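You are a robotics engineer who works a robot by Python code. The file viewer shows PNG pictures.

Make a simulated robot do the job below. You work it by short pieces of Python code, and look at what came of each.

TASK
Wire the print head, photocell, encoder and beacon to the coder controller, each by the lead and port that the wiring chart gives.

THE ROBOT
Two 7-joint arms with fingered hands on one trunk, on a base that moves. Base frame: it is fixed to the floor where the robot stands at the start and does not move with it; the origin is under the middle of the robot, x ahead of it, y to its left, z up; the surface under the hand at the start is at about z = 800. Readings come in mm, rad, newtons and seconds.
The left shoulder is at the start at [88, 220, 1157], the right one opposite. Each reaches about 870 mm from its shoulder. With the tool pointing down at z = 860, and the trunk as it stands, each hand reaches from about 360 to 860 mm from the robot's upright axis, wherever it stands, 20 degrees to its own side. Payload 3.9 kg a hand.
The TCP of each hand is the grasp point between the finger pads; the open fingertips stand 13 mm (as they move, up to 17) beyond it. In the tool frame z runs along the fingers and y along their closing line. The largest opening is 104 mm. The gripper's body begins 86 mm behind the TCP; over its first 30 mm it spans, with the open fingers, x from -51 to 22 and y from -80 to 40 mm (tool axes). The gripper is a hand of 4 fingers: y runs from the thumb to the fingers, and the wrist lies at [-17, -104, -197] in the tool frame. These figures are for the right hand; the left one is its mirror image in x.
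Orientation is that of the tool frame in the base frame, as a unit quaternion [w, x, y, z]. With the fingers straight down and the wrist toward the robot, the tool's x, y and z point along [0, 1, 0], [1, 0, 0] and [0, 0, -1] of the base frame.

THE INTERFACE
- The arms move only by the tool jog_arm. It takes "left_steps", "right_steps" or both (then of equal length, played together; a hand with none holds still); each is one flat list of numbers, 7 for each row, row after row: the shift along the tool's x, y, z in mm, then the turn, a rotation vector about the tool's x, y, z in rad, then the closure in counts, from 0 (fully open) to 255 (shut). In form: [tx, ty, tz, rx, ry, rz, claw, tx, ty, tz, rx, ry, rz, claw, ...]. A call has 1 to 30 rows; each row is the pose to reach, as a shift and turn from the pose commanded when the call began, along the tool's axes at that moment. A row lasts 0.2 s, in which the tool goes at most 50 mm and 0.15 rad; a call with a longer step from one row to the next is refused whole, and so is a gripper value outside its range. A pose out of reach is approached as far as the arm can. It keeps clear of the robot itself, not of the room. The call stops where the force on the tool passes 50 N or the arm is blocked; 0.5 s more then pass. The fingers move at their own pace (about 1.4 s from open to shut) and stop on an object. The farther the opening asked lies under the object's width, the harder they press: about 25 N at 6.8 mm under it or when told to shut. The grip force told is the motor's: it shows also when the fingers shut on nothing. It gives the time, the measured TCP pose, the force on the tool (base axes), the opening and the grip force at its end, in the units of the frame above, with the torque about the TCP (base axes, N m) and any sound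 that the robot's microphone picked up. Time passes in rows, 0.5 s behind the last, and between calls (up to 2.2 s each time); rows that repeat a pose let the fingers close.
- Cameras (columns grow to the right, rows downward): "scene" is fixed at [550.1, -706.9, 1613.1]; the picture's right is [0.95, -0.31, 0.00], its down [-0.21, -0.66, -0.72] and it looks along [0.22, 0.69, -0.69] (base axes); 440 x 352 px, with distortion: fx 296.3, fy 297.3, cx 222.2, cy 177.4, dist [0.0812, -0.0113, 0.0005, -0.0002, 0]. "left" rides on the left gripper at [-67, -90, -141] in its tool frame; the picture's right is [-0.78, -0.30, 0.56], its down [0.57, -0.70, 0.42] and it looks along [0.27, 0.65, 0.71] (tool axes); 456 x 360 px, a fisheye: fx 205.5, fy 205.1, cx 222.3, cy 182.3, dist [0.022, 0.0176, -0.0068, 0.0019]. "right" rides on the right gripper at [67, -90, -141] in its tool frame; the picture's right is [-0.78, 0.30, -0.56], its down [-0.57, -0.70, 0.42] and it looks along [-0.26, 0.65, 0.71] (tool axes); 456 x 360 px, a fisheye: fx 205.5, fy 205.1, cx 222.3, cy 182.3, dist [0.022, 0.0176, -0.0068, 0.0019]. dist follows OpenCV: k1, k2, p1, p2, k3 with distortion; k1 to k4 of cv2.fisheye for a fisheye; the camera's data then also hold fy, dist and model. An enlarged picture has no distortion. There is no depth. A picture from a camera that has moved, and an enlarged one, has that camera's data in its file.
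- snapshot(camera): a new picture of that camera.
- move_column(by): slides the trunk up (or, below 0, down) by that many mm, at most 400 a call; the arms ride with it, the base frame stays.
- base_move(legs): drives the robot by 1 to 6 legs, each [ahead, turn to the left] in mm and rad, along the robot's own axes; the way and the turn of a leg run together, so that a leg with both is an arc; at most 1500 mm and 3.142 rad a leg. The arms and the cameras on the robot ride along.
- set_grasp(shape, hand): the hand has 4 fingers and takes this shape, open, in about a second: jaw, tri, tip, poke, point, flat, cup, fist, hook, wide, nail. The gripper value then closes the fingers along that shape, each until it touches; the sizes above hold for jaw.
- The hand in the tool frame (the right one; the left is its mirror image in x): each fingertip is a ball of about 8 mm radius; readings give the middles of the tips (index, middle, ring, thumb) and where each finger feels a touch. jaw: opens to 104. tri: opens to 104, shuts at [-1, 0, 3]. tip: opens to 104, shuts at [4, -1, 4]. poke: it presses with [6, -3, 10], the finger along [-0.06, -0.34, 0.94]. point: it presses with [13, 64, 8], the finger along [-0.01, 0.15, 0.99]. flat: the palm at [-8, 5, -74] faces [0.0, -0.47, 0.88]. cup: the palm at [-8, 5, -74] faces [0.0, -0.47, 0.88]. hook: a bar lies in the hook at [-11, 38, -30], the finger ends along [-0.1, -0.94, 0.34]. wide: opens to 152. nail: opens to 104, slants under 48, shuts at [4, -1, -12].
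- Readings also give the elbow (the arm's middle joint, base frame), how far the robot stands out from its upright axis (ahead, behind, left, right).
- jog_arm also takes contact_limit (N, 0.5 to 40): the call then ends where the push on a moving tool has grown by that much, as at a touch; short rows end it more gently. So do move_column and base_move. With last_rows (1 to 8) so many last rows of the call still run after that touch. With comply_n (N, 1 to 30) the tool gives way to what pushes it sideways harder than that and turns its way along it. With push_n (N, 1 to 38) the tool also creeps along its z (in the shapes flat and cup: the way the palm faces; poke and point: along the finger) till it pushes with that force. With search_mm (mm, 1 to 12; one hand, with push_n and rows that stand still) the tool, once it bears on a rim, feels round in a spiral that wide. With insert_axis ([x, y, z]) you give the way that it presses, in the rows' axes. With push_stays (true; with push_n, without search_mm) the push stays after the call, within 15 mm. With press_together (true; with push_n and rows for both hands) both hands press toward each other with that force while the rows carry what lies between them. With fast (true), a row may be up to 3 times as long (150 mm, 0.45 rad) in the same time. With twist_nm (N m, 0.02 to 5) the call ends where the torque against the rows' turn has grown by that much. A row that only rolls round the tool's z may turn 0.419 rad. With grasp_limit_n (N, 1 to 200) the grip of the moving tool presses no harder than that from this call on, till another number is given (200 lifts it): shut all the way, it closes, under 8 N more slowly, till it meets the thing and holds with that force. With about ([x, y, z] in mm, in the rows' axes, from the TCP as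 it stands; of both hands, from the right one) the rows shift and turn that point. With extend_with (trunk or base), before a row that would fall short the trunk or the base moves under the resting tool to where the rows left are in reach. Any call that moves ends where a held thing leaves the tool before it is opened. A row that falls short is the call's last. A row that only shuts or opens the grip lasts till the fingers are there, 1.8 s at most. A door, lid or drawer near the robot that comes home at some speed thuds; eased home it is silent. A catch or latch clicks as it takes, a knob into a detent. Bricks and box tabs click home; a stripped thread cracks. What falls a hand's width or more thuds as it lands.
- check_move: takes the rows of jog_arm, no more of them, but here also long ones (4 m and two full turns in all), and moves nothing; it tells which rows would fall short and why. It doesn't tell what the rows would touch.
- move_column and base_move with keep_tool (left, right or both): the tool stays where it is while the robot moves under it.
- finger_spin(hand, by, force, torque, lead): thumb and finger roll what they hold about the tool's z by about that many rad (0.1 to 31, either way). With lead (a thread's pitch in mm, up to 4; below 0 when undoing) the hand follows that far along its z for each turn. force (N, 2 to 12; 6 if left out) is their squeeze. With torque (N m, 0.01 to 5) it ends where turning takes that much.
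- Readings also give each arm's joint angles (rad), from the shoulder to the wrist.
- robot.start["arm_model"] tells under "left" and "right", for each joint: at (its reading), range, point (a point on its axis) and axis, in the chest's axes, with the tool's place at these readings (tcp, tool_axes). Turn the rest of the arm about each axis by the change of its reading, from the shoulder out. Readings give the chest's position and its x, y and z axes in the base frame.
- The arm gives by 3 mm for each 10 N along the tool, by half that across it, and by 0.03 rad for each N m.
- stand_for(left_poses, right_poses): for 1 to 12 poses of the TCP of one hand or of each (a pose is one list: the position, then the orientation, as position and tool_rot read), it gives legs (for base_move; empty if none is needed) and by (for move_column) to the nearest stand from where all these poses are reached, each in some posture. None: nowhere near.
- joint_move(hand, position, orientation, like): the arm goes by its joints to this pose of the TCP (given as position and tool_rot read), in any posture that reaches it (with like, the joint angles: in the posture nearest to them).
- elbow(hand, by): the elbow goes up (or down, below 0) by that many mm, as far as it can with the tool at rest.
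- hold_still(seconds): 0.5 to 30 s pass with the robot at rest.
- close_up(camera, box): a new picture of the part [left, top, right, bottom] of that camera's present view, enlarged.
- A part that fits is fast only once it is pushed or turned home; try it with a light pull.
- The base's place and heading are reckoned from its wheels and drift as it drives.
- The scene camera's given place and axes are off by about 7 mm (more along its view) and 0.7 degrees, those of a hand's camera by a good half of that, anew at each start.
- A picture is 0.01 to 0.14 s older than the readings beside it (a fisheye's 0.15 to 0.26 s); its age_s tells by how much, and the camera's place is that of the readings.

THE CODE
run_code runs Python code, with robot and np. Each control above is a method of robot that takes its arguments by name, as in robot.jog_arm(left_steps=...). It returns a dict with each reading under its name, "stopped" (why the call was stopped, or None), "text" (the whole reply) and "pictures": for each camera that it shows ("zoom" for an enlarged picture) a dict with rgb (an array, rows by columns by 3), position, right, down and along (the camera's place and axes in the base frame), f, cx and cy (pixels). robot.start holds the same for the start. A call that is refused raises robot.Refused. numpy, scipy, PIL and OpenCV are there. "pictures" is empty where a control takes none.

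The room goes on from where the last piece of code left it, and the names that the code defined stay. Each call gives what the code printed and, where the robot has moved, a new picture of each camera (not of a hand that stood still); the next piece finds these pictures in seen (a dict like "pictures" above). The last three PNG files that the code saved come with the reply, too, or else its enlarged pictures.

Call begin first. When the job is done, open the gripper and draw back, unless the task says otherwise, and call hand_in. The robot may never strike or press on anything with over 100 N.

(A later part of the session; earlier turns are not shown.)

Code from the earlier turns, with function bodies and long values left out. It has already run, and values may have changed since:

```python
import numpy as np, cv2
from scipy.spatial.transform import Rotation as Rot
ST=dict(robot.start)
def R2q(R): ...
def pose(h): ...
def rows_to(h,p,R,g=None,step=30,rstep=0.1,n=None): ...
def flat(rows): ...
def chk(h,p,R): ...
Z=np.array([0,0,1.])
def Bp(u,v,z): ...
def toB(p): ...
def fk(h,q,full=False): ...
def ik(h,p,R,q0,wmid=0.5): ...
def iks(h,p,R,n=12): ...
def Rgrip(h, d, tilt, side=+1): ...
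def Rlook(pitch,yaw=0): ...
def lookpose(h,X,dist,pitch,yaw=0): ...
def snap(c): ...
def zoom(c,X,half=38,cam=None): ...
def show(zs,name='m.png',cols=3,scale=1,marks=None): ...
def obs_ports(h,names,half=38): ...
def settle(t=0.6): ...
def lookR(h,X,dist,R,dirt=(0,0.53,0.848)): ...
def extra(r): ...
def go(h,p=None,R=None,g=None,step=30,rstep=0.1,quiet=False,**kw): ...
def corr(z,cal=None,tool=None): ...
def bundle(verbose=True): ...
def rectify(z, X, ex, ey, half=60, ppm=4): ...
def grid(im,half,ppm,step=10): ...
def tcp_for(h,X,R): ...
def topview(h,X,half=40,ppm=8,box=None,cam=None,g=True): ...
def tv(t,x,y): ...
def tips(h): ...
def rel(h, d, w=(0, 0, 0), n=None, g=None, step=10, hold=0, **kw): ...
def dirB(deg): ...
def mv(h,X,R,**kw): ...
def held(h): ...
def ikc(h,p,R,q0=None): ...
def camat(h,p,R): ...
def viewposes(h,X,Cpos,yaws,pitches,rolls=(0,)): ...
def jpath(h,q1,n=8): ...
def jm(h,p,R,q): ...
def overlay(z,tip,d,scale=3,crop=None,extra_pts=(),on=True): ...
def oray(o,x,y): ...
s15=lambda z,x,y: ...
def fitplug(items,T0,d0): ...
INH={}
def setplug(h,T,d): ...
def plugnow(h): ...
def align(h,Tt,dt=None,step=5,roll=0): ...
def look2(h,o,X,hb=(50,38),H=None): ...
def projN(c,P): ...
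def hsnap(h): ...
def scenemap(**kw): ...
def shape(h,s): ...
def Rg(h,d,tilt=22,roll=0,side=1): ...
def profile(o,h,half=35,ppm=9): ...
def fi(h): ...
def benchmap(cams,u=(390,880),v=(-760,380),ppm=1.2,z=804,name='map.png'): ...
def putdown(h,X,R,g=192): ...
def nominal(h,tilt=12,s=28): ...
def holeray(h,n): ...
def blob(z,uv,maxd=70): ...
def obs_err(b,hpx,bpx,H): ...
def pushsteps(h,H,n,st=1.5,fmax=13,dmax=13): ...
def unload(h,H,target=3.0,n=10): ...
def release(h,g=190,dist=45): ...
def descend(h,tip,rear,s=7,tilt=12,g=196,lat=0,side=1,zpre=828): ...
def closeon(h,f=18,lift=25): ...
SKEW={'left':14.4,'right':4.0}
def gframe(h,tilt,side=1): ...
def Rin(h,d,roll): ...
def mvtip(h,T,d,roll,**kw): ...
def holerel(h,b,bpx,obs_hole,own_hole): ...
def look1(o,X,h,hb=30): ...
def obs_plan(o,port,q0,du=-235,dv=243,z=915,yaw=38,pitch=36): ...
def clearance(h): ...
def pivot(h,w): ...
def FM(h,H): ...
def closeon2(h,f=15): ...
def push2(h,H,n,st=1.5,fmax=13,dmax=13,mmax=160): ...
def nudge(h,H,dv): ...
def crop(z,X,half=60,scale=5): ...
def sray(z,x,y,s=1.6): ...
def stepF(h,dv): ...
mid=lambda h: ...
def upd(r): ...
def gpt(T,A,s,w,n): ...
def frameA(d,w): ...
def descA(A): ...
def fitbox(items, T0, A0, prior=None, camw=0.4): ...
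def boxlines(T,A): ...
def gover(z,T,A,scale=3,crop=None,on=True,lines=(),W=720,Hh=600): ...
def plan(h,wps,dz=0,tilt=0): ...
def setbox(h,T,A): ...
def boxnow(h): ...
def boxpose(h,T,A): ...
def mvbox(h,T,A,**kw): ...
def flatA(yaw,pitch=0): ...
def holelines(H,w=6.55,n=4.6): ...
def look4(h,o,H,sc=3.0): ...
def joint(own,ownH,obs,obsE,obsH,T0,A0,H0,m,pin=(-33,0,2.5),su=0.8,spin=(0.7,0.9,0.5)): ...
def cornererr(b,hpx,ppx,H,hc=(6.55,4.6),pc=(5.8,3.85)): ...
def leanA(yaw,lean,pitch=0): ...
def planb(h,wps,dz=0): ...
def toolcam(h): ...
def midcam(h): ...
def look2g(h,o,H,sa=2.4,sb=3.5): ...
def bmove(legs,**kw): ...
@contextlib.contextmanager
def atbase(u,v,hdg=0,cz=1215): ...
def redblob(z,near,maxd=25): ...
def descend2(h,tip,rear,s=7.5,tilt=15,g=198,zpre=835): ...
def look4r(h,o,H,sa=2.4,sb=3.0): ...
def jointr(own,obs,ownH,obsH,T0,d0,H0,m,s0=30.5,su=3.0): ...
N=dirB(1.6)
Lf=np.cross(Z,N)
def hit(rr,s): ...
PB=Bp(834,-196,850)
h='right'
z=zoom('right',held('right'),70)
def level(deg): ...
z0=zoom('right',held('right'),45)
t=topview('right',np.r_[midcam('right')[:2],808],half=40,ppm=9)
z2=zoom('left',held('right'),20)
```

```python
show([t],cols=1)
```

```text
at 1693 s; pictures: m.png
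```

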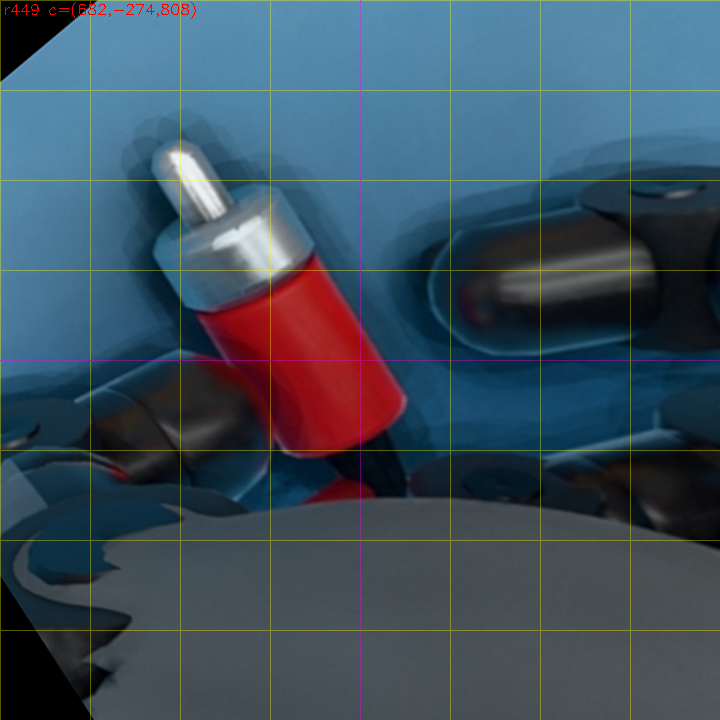

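```python
r=rel('right',Bp(-0.3,3.0,0.2),step=1,hold=3); print(toB(ST['right_mean force']),[toB(x) for x in tips('right')]); fi('right')
z0=zoom('right',held('right'),45)
r=rel('right',[0,0,0],n=1,g=255,hold=3,grasp_limit_n=5); fi('right'); print(toB(ST['right_mean force']))
z=zoom('right',held('right'),45); show([z0,z],cols=2)
```

```text
right B [ 679.99 -271.1   796.9 ] F [ 0.07 -0.35 -0.3 ] gap 24.4 grip 0.1  
[ 0.25 -0.23 -0.18] [array([ 689.04, -287.6 ,  809.86]), array([ 673.  , -253.2 ,  810.12])]
   tips [8.7, 17.6, -11.7] [-0.1, -19.3, -13.1] touch None
right B [ 679.99 -271.1   796.9 ] F [ 0.37 -0.16 -0.6 ] gap 7.8 grip 4.8  
   tips [8.2, 10.2, -11.9] [0.3, -15.9, -13.5] touch [[6.0, 3.3, -12.1], None, None, [2.0, -10.3, -12.7]]
[0.21 0.08 0.35]
at 1696 s; pictures: scene, right, m.png
```

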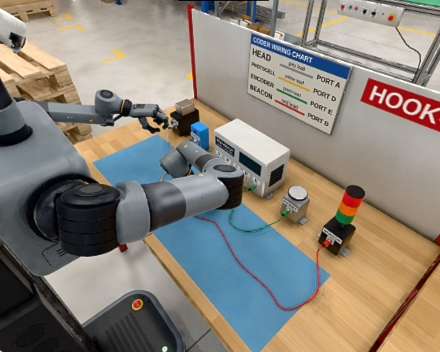

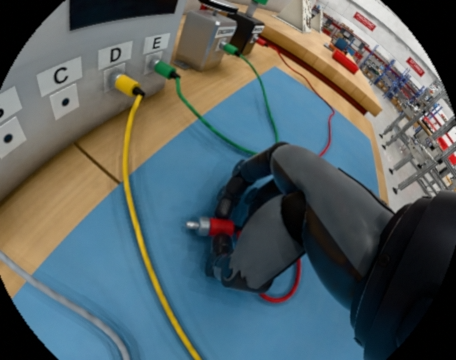

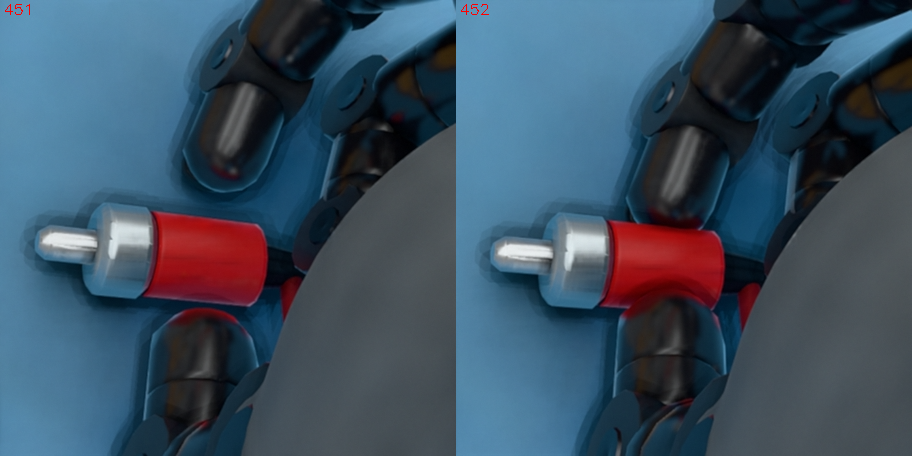

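```python
r=rel(h,Z*4,n=6,hold=1); r=rel(h,Z*10,n=5,hold=2)
for ff in (10,15): r=rel(h,[0,0,0],n=1,g=255,hold=3,grasp_limit_n=ff)
fi(h); z=zoom('right',held('right'),45); z2=zoom('left',held('right'),20); show([z,z2],cols=2)
```

```text
right B [ 680.57 -271.78  798.9 ] F [ 0.25 -0.43  0.2 ] gap 7.7 grip 5.4  
right B [ 679.15 -272.81  810.9 ] F [-0.81 -0.63 -0.5 ] gap 7.7 grip 5.0  
right B [ 679.11 -272.9   810.7 ] F [-0.56 -0.3   0.3 ] gap 6.0 grip 10.1  
right B [ 679.11 -272.9   810.7 ] F [ 0.25  0.33 -0.2 ] gap 5.1 grip 14.7  
   tips [7.8, 6.7, -12.3] [-1.0, -15.7, -13.0] touch [[4.9, 2.8, -11.1], None, None, [1.5, -9.4, -11.1]]
at 1701 s; pictures: scene, right, m.png
```

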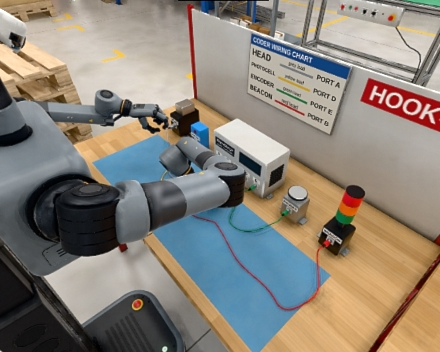

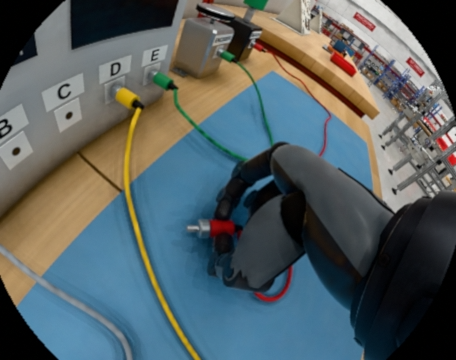

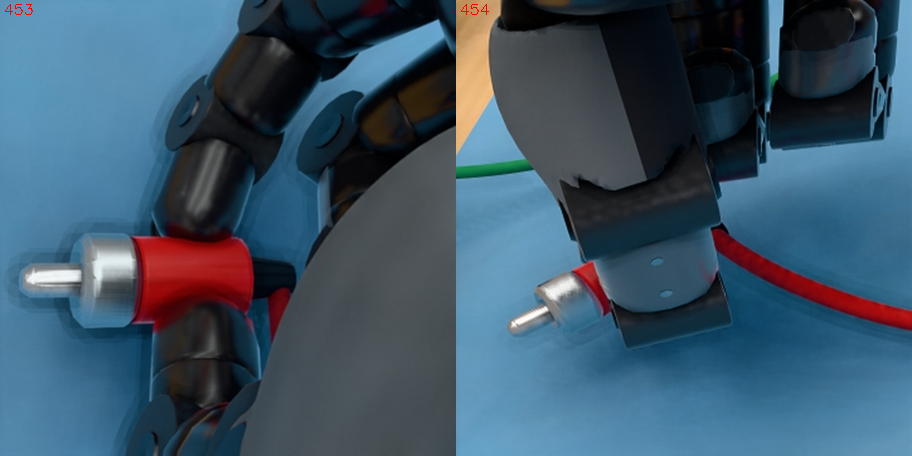

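```python
SKEW['right']=25; nominal('right',15,30.5); print(INH['right'],clearance('right'))
r=rel('right',45*Z,step=8)
T0,d0=plugnow('right'); print(toB(T0),toB(d0))
r=mvtip('right',Bp(715,-225,875),dirB(12),22,step=10,rstep=0.06)
r=mvtip('right',PB-100*N+22*Z,N,43,step=10,rstep=0.06)
print(toB(pose('left')[0]))
settle(); a,ah,b,bh=look4r('right','left',PB)
```

```text
(array([ 30.91, -13.98,  -5.36]), array([ 0.88, -0.42,  0.24])) {'ip': -1.5, 'mcp': -2.8}
right B [ 679.65 -272.15  854.9 ] F [-0.3 -0.2 -0.6] gap 5.5 grip 15.0  
[ 705.08 -253.17  868.03] [ 0.81  0.59 -0.01]
right B [ 683.04 -223.88  862.8 ] err 1.7 0.004 F [0.84 0.95 0.3 ] gap 5.5 grip 15.5 q [ 1.17  0.47 -1.25  1.4  -1.93  1.62 -0.14] elb [ 552. -534. 1133.]  
right B [ 702.01 -190.78  865.1 ] err 2.3 0.004 F [ 0.3  0.2 -0.1] gap 5.0 grip 15.2 q [ 1.01  0.52 -1.1   1.4  -1.84  1.36 -0.13] elb [ 531. -566. 1105.]  
[690.83  26.82 960.1 ]
at 1708 s; pictures: scene, right, m.png
```

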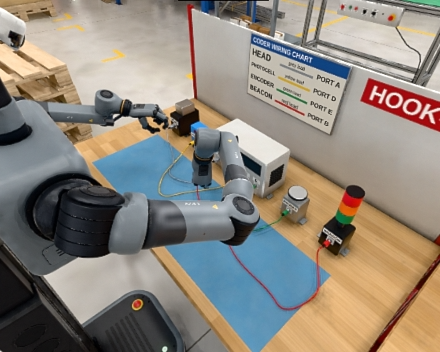

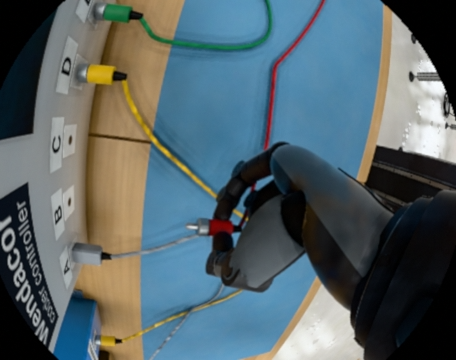

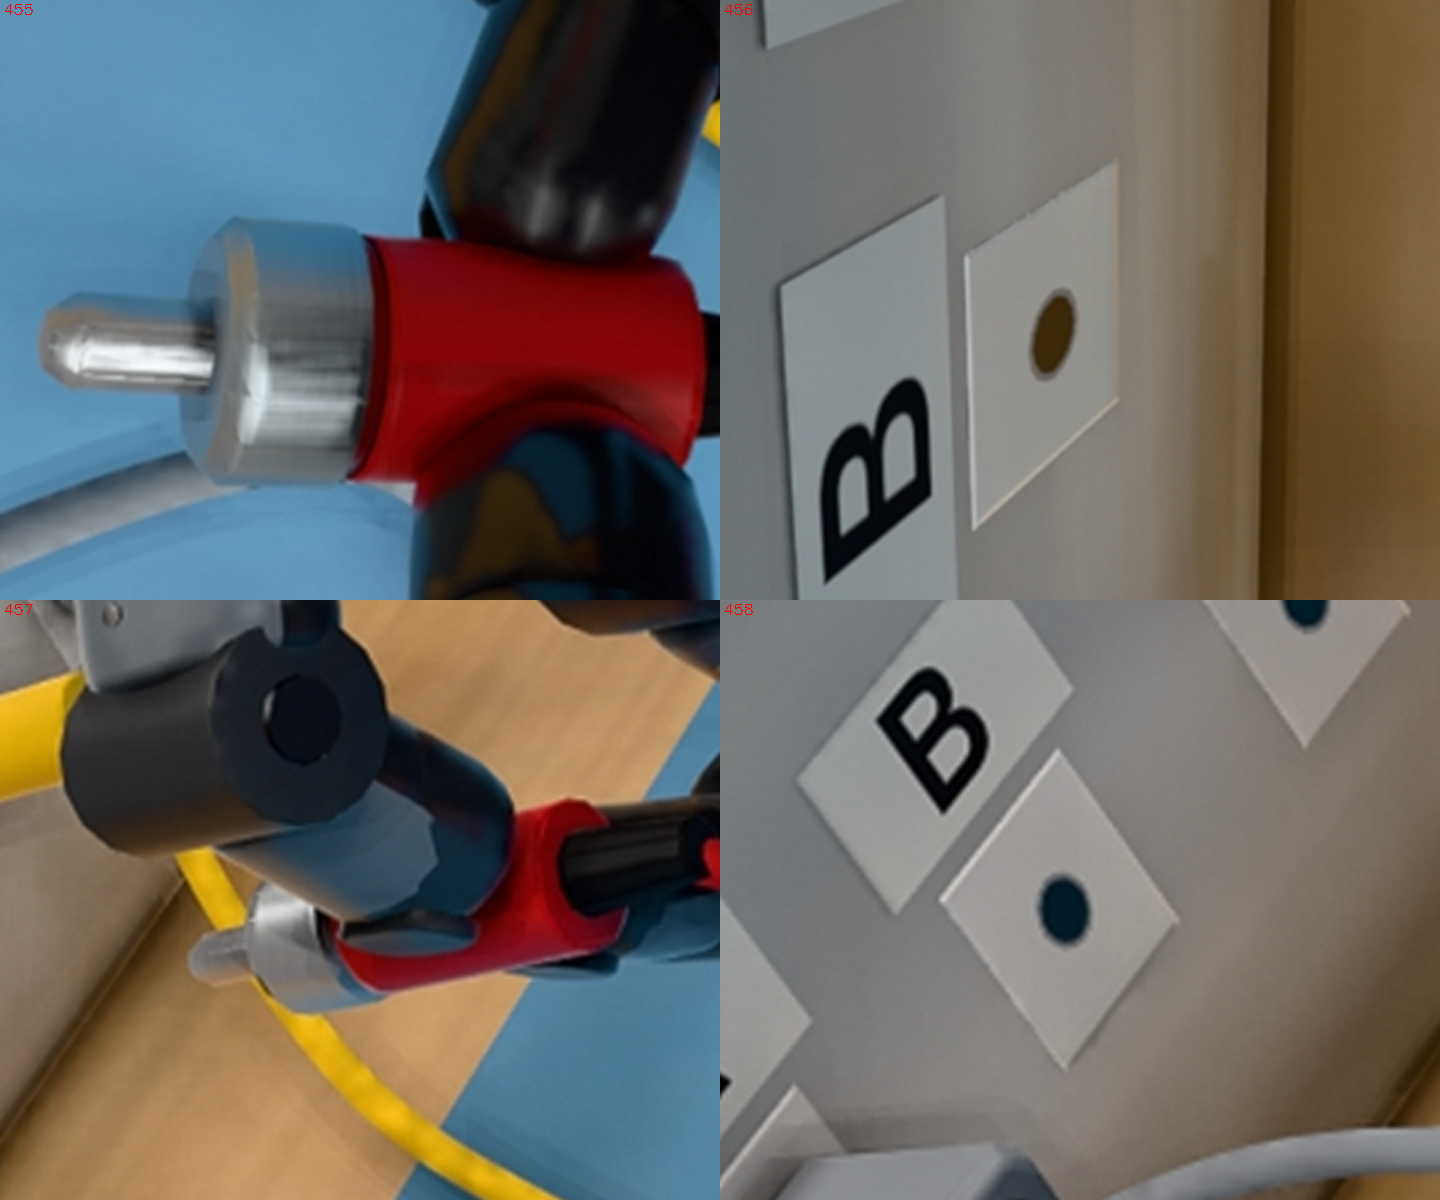

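```python
own=[(oray(a,86,340),'p',2.5),(oray(a,150,296),'e','pin'),(oray(a,140,390),'e','pin'),(oray(a,300,222),'e','col'),(oray(a,280,484),'e','col'),(oray(a,410,238),'e','body'),(oray(a,400,482),'e','body')]
obs=[(oray(b,214,358),'p',2.5),(oray(b,340,409),'e','col'),(oray(b,450,378),'e','body'),(oray(b,540,361),'e','body'),(oray(b,545,204),'e','body')]
T0,d0=plugnow('right')
T,d,H=jointr(own,obs,[oray(ah,333,334)],[oray(bh,344,309)],T0,d0,PB,midcam('right'),su=6)
setplug('right',T,d); print(INH['right'],clearance('right'))
```

```text
tip [ 736.23 -196.24  873.28] yaw -0.7 pitch -1.2 H [ 835.11 -193.45  851.7 ] off [1.25 0.12 0.69] pinch [-30.13  -1.83   1.49] rms 0.38 tip-H [-98.93  -0.02  21.58]
(array([ 31.87, -16.69,  -2.29]), array([ 0.89, -0.39,  0.24])) {'ip': 1.7, 'mcp': 0.8}
at 1708 s; pictures: none, as the robot has not moved
```

```python
r=align('right',H-50*N+4*Z,step=5)
a,ah,b,bh=look4r('right','left',H)
```

```text
right B [ 751.49 -189.57  845.5 ] F [ 0.76 -0.   -0.3 ] gap 4.7 grip 14.9  
 tip-target [ 0.8   0.02 -0.76] dir [ 0.   -0.1   0.05] q [ 1.04  0.43 -1.1   1.16 -1.83  1.31 -0.29]
at 1711 s; pictures: scene, right, m.png
```

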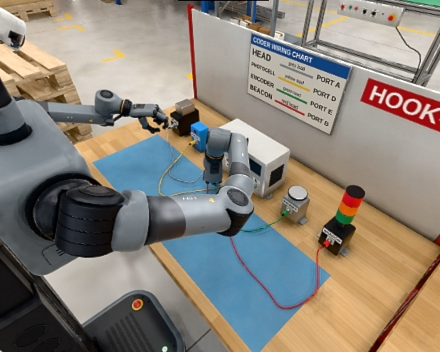

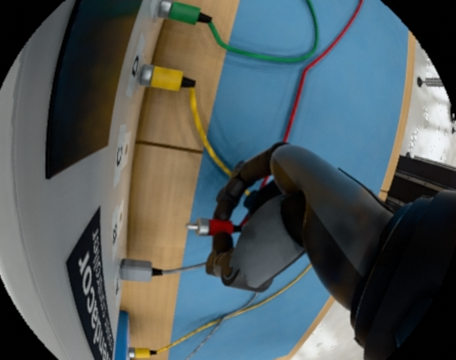

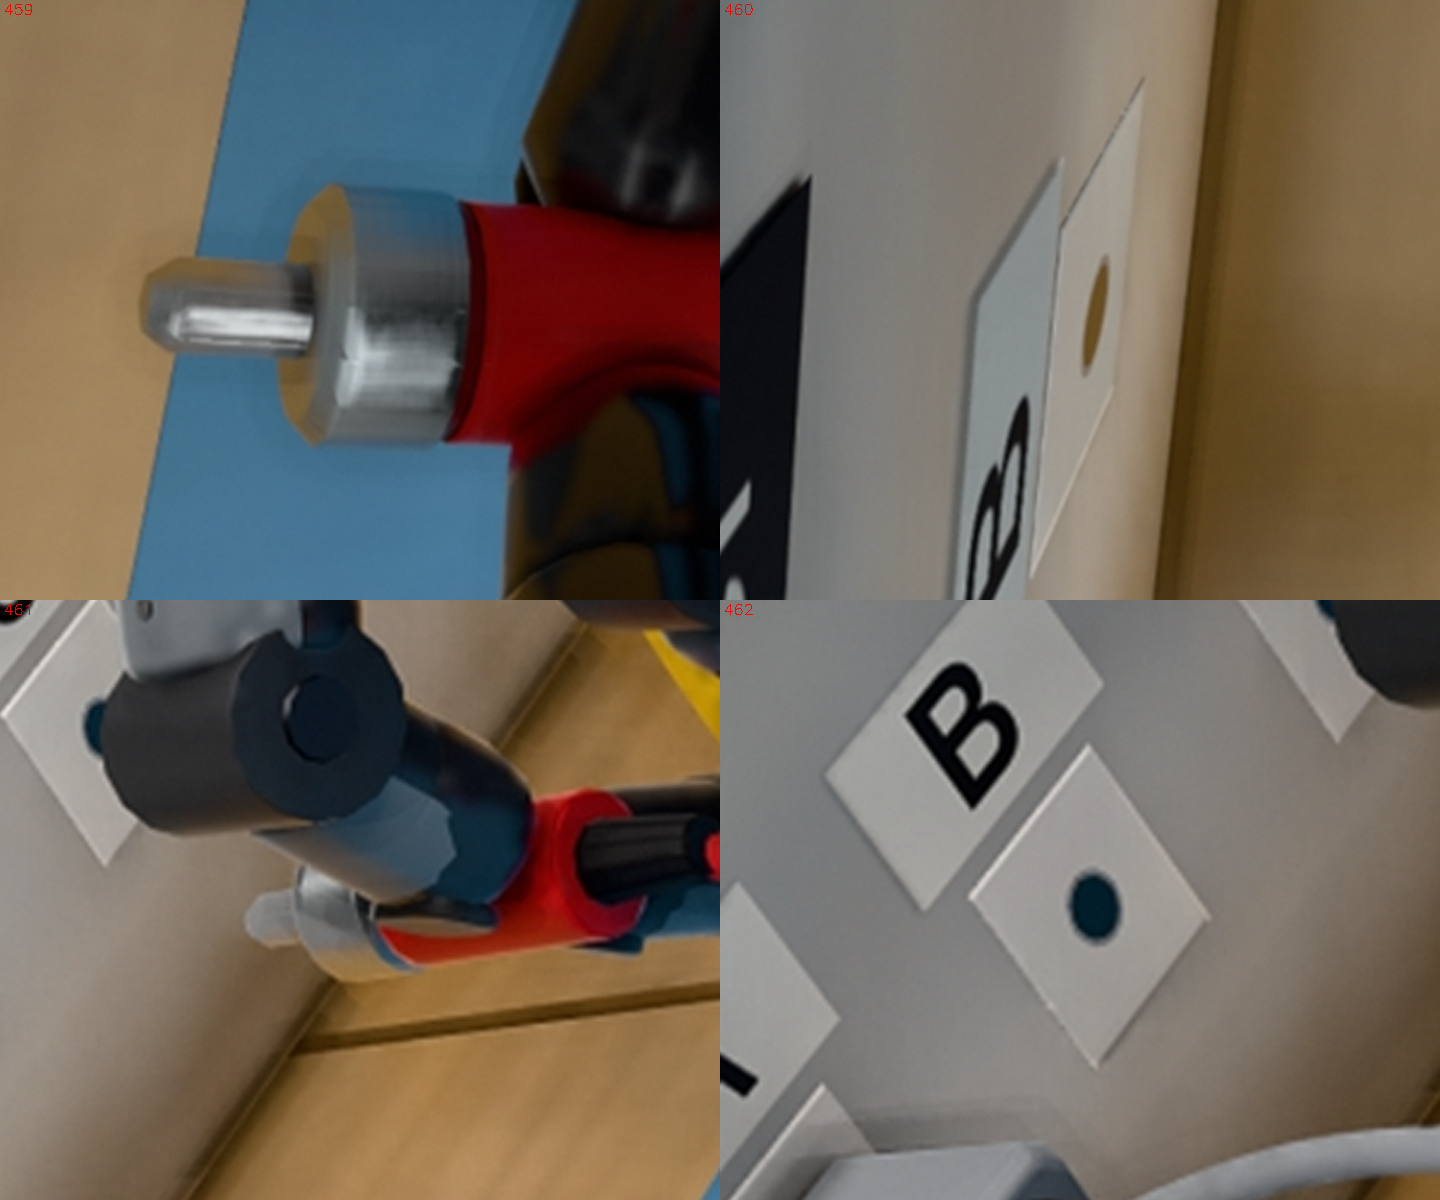

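```python
own=[(oray(a,186,304),'p',2.5),(oray(a,250,261),'e','pin'),(oray(a,240,355),'e','pin'),(oray(a,400,188),'e','col'),(oray(a,380,446),'e','col'),(oray(a,510,204),'e','body'),(oray(a,490,443),'e','body')]
obs=[(oray(b,272,318),'p',2.5),(oray(b,380,378),'e','col'),(oray(b,470,357),'e','body'),(oray(b,560,344),'e','body'),(oray(b,565,193),'e','body')]
T0,d0=plugnow('right')
T,d,H=jointr(own,obs,[oray(ah,376,315)],[oray(bh,375,307)],T0,d0,H,midcam('right'))
setplug('right',T,d); print(INH['right'],clearance('right'))
c=seen['right']; print('cam',toB(c['position']),np.c_[N,Lf,Z].T@(np.array(c['position'])-H))
# panel normal from the holes B and C in the observer's view
print(toB(pose('right')[1][:,2]))
```

```text
tip [ 783.87 -194.89  856.71] yaw 0.0 pitch 0.2 H [ 833.93 -193.2   852.92] off [ 0.48 -0.19  1.94] pinch [-30.23  -2.08   0.83] rms 0.43 tip-H [-50.09  -0.3    3.78]
(array([ 29.8 , -17.15,  -4.  ]), array([ 0.88, -0.4 ,  0.24])) {'ip': -0.5, 'mcp': -1.5}
cam [ 813.8  -265.02  998.4 ] [-22.12 -71.24 145.48]
[ 0.23  0.7  -0.68]
at 1711 s; pictures: none, as the robot has not moved
```

```python
r=align('right',H-7*N-0.5*Z,step=4)
a,ah,b,bh=look4r('right','left',H)
```

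```text
right B [ 794.9  -189.57  841.8 ] F [0.07 0.41 0.3 ] gap 4.7 grip 15.1  
 tip-target [ 0.25 -1.46  0.58] dir [-0.    0.04  0.2 ] q [ 1.1   0.34 -1.09  0.91 -1.8   1.3  -0.44]
at 1715 s; pictures: scene, right, m.png
```

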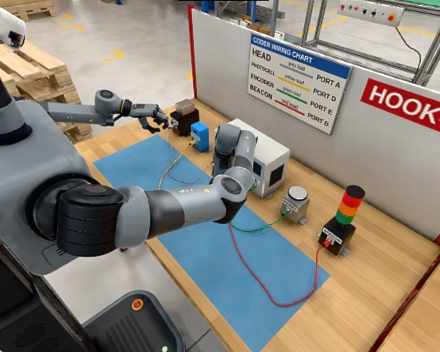

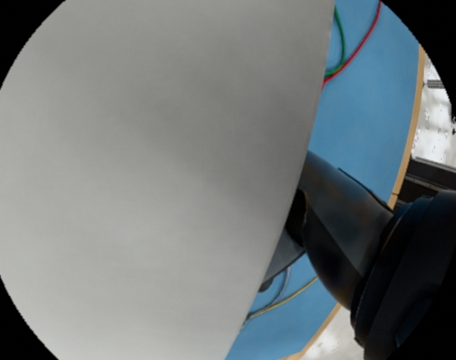

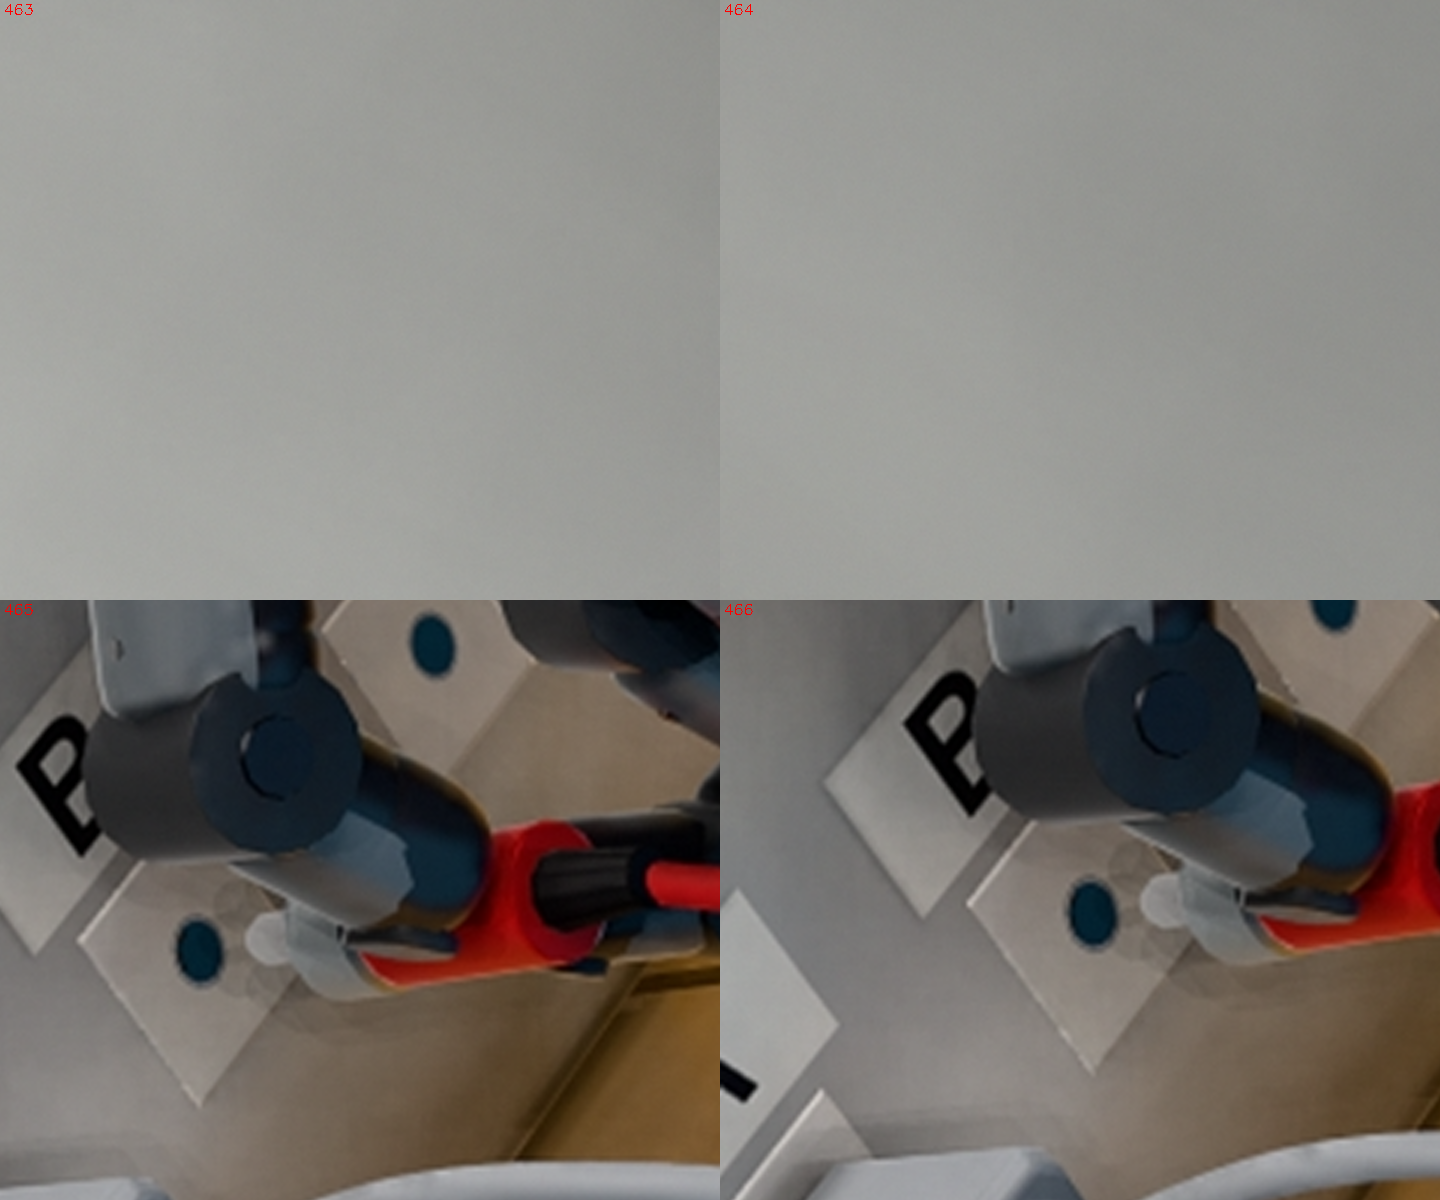

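```python
Bm=np.c_[N,Lf,Z]
hh=hit(oray(b,199,351),0)
for dep in(-6,-7,-8): print(dep,Bm.T@(hit(oray(b,271,338),dep-2.5)-hh))
print('reading',Bm.T@(plugnow('right')[0]-H))
p,R=toolcam('right'); print('cam pose',Bm.T@(p+R@INH['right'][0]-H), Bm.T@(midcam('right')-H))
```

```text
-6 [-8.5  -1.18 -0.67]
-7 [-9.5  -0.25 -0.04]
-8 [-10.5    0.69   0.59]
reading [-6.79 -1.47  0.08]
cam pose [-6.95 -0.59  1.01] [-37.14  -2.19   0.58]
at 1715 s; pictures: none, as the robot has not moved
```

```python
def obsz():
    T,d=plugnow('right'); zo=zoom('left',H,22); show([gover(zo,T,frameA(d,Z),2.0,crop=H-8*N,on=False)],cols=1)
r=rel('right',11*N+0.4*Lf,step=0.8,hold=2,contact_limit=2.5); settle(0.6)
print(Bm.T@(plugnow('right')[0]-H), toB(ST['right_mean force'])); fi('right')
obsz()
```

```text
right B [ 803.32 -187.2   841.2 ] F [-0.91  0.17  0.2 ] gap 4.7 grip 14.7 stopped in row 15 (right hand): the force on the tool changed by as much as was asked; the commanded pose now lies on the row's line, as far along as the tool got ["stopped in row 15 (right hand): the force on the tool changed by as much as was asked; the commanded pose now lies on the row's line, as far along as the tool got"]
[ 1.65  0.58 -0.62] [-0.52 -0.32  0.2 ]
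   tips [8.0, 7.6, -11.6] [-0.2, -15.4, -12.9] touch [[6.0, 3.1, -10.9], None, None, [1.2, -10.9, -10.5]]
at 1719 s; pictures: scene, right, m.png
```

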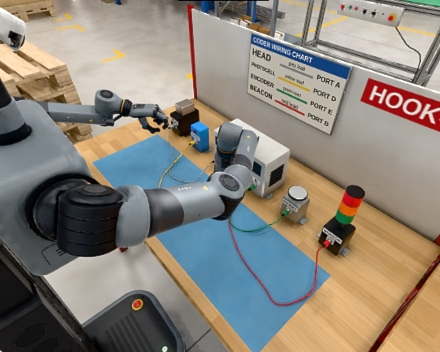

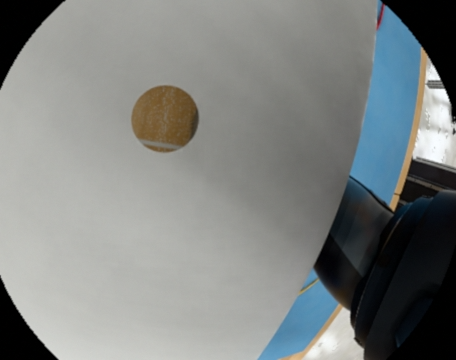

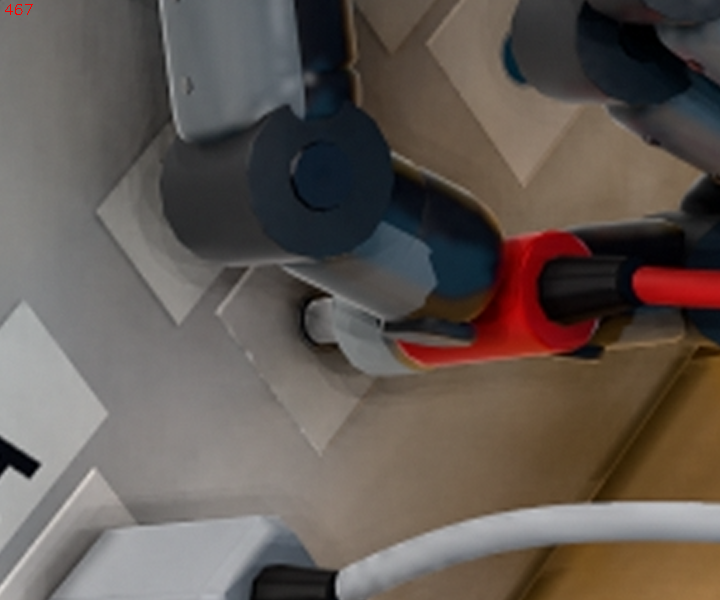

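```python
print(toB(seen['right']['position']))
pushsteps('right',H,2,st=1.2,fmax=5)
r=rel('right',[0,0,0],n=1,hold=3,grasp_limit_n=22)
pushsteps('right',H,7,st=1.5,fmax=13,dmax=13); fi('right')
obsz()
```

```text
[ 866.5  -262.91  993.9 ]
tip-H [ 2.12  0.74 -0.72] F [-2.46 -0.41  0.3 ] gap 4.7 grip 15.0  
tip-H [ 2.95 -0.37 -2.22] F [-3.65 -0.68  0.04] gap 4.7 grip 15.5  
right B [ 804.61 -187.97  839.6 ] F [-3.97  0.39  0.  ] gap 4.6 grip 21.9  
tip-H [ 3.69  0.61 -1.52] F [-5.42 -0.51 -0.07] gap 4.6 grip 22.2  
tip-H [ 5.91  0.21 -0.82] F [-7.16 -0.65 -0.2 ] gap 4.6 grip 22.3  
tip-H [ 5.41  1.07 -1.82] F [-8.24 -0.59  0.15] gap 4.5 grip 22.0  
tip-H [ 6.66  0.07 -1.1 ] F [-9.11 -0.71 -0.95] gap 4.5 grip 21.9  
tip-H [7.18 1.04 0.2 ] F [-11.96  -0.92  -0.26] gap 4.6 grip 22.1  
tip-H [10.95  0.79 -0.73] F [-8.85 -0.41  0.61] gap 5.2 grip 21.9  ['heard: snap']
   tips [8.4, 8.6, -12.3] [0.2, -13.6, -12.6] touch [[6.0, 3.4, -11.1], None, None, [2.1, -8.5, -11.5]]
at 1729 s; pictures: scene, right, m.png
```

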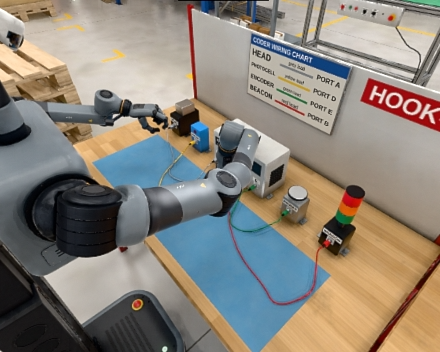

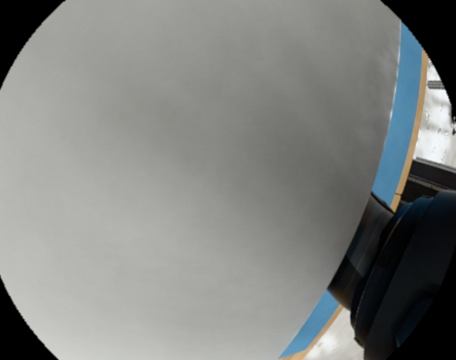

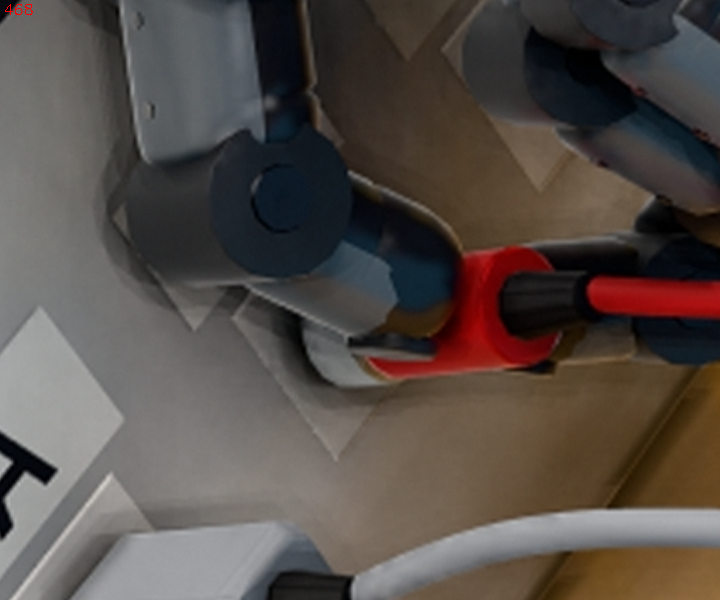

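```python
pushsteps('right',H,1,st=1.0,fmax=19,dmax=15); fi('right')
unload('right',H,3.0)
obsz()
```

```text
tip-H [11.54  1.47 -0.11] F [-8.87 -0.49  0.58] gap 5.2 grip 21.9  
   tips [8.4, 8.6, -12.3] [0.2, -13.6, -12.6] touch [[5.8, 4.0, -11.1], None, None, [1.8, -8.9, -11.6]]
 back -2.0 tip-H [11.46  1.48 -0.13] F [-6.59 -0.72  1.3 ] 
 back -2.0 tip-H [11.08  1.34 -0.1 ] F [-3.15  0.32  0.7 ] 
 back -1.5 tip-H [10.17  0.05 -0.27] F [0.55 1.13 2.34] 
 back -0.6 tip-H [ 9.88 -0.19 -0.22] F [2.84 1.36 1.85]
at 1735 s; pictures: scene, m.png
```

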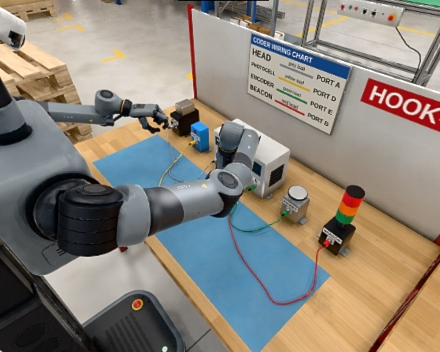

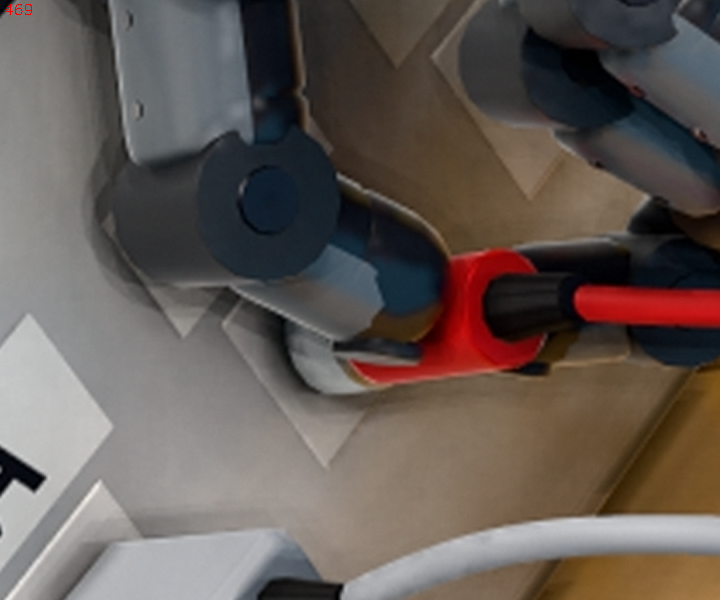

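```python
r=rel('right',0.4*N,n=1,hold=3,grasp_limit_n=8)
r=rel('right',[0,0,0],n=1,hold=3,grasp_limit_n=3)
r=rel('right',-1.0*N,n=1,hold=3,g=212)
r=rel('right',-2.0*N,n=1,hold=3,g=200); fi('right')
p,R=pose('right'); zt=R[:,2]; up=-zt-N*(-zt@N); up/=np.linalg.norm(up); print(toB(up))
r=rel('right',25*up-6*N,step=3,contact_limit=3)
z=zoom('left',H,50); show([z],cols=1)
```

```text
right B [ 810.37 -187.5   841.5 ] F [ 2.28 -0.    1.5 ] gap 5.7 grip 8.7  
right B [ 810.5  -187.45  841.3 ] F [ 1.52 -0.    0.7 ] gap 6.7 grip 3.1  
right B [ 811.04 -186.7   841.1 ] F [-1.38 -0.17 -0.1 ] gap 17.5 grip 0.0  
right B [ 807.92 -187.87  841.4 ] F [-0.21 -0.24 -1.3 ] gap 21.7 grip 0.0  
   tips [9.2, 17.4, -11.0] [-0.3, -20.6, -13.1] touch None
[ 0.02 -0.71  0.7 ]
right B [ 802.55 -205.47  859.1 ] F [-0.07  0.35 -0.4 ] gap 21.7 grip 0.3
at 1742 s; pictures: scene, right, m.png
```

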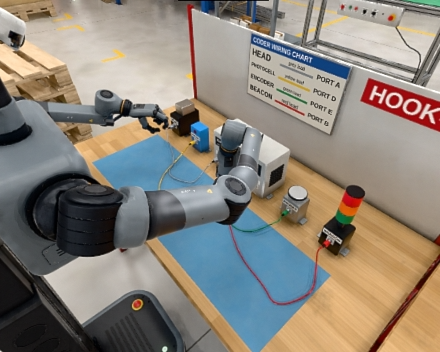

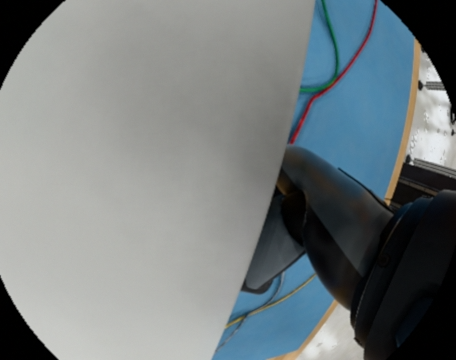

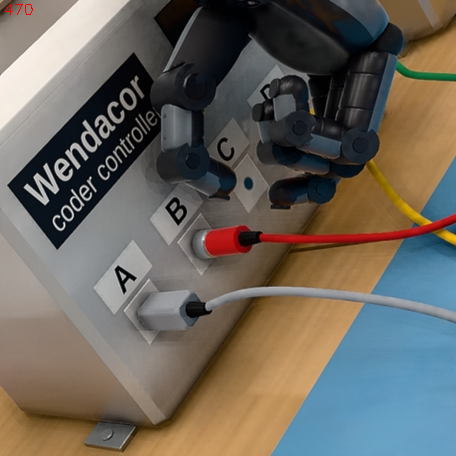

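```python
r=rel('right',10*up-12*N+30*Z,step=5,contact_limit=4)
r=rel('right',-70*N+40*Z,step=15); settle()
pts={'A':H+54*Lf,'B':H,'D':H-105*Lf,'E':H-158*Lf}
zs=[zoom('right',v-15*N,38) for v in pts.values()]+[zoom('left',H-15*N+20*Lf,30),zoom('left',H-15*N-130*Lf,25)]
show(zs,cols=3)
```

```text
right B [ 789.3  -211.76  894.2 ] F [-0.14  0.17  0.9 ] gap 21.7 grip 0.1  
right B [ 721.01 -215.24  934.3 ] F [-0.51  0.33 -0.2 ] gap 23.0 grip 0.1
at 1746 s; pictures: scene, right, m.png
```

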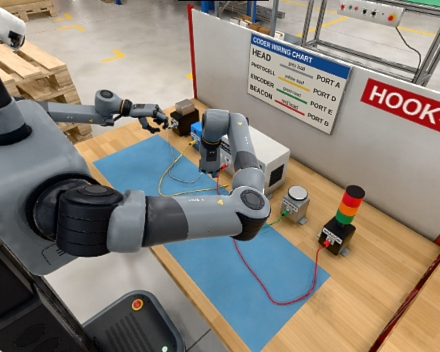

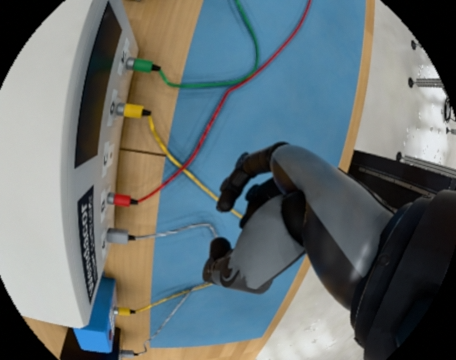

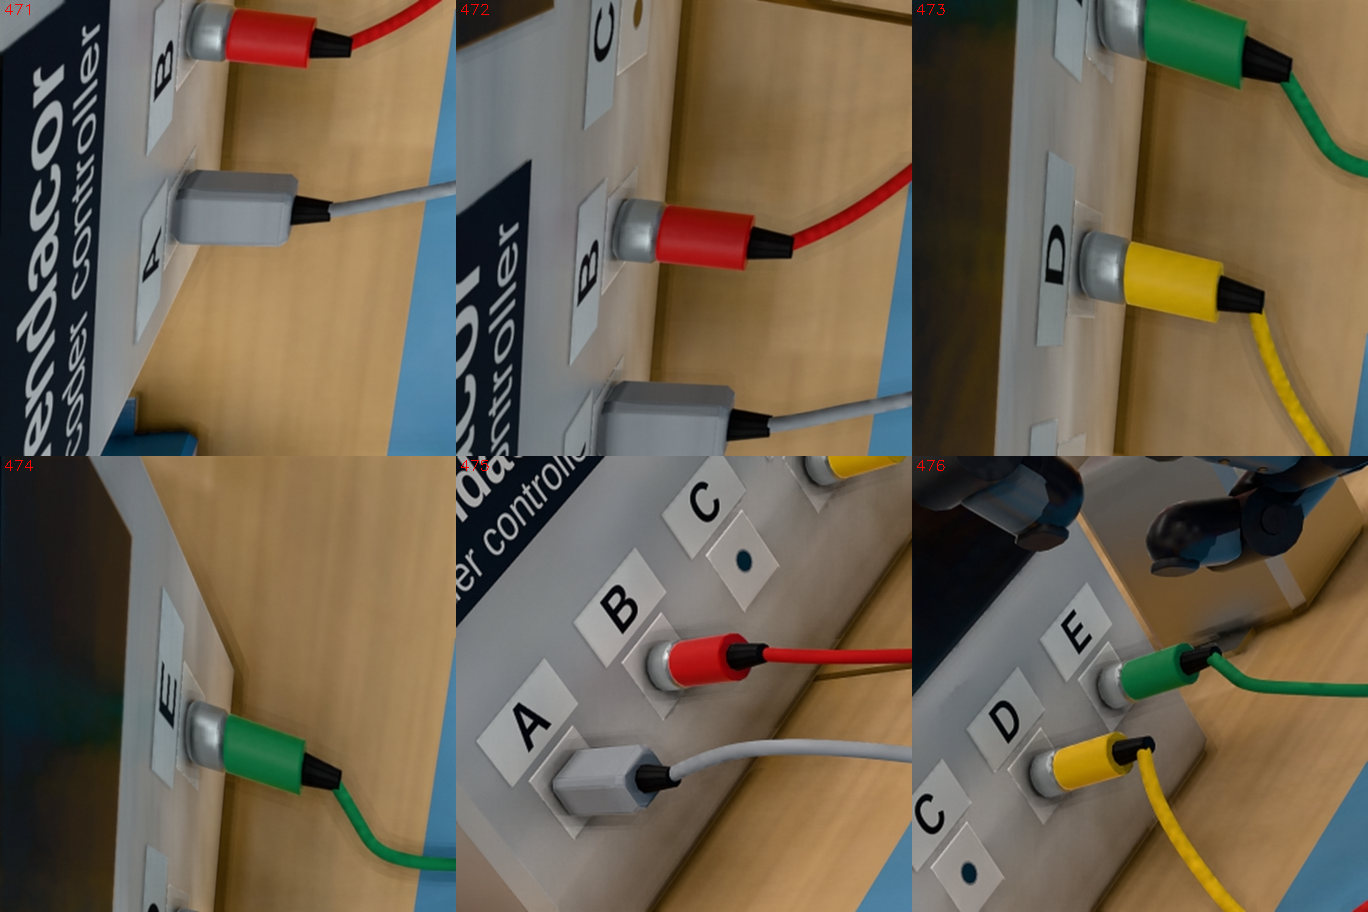

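```python
zs=[]
r=rel('right',-20*N-200*Lf+15*Z,step=25); settle()
zs.append(zoom('right',Bp(822,-495,850),38))
r=rel('right',-170*Lf,step=25); settle()
zs.append(zoom('right',Bp(828,-666,850),38))
zs.append(zoom('scene',Bp(1150,-60,1100),60))
c=snap('left')
zs.append(zoom('left',Bp(815,22,850),30,c)); zs.append(zoom('left',Bp(815,190,850),36,c))
zs.append(zoom('scene',Bp(820,110,850),37))
show(zs,cols=3)
```

```text
right B [ 705.87 -414.81  950.6 ] F [ 0.09 -0.04  0.4 ] gap 23.1 grip 0.1  
right B [ 709.63 -586.26  951.5 ] F [ 0.18 -0.08  0.3 ] gap 23.1 grip 0.0
at 1751 s; pictures: scene, right, m.png
```

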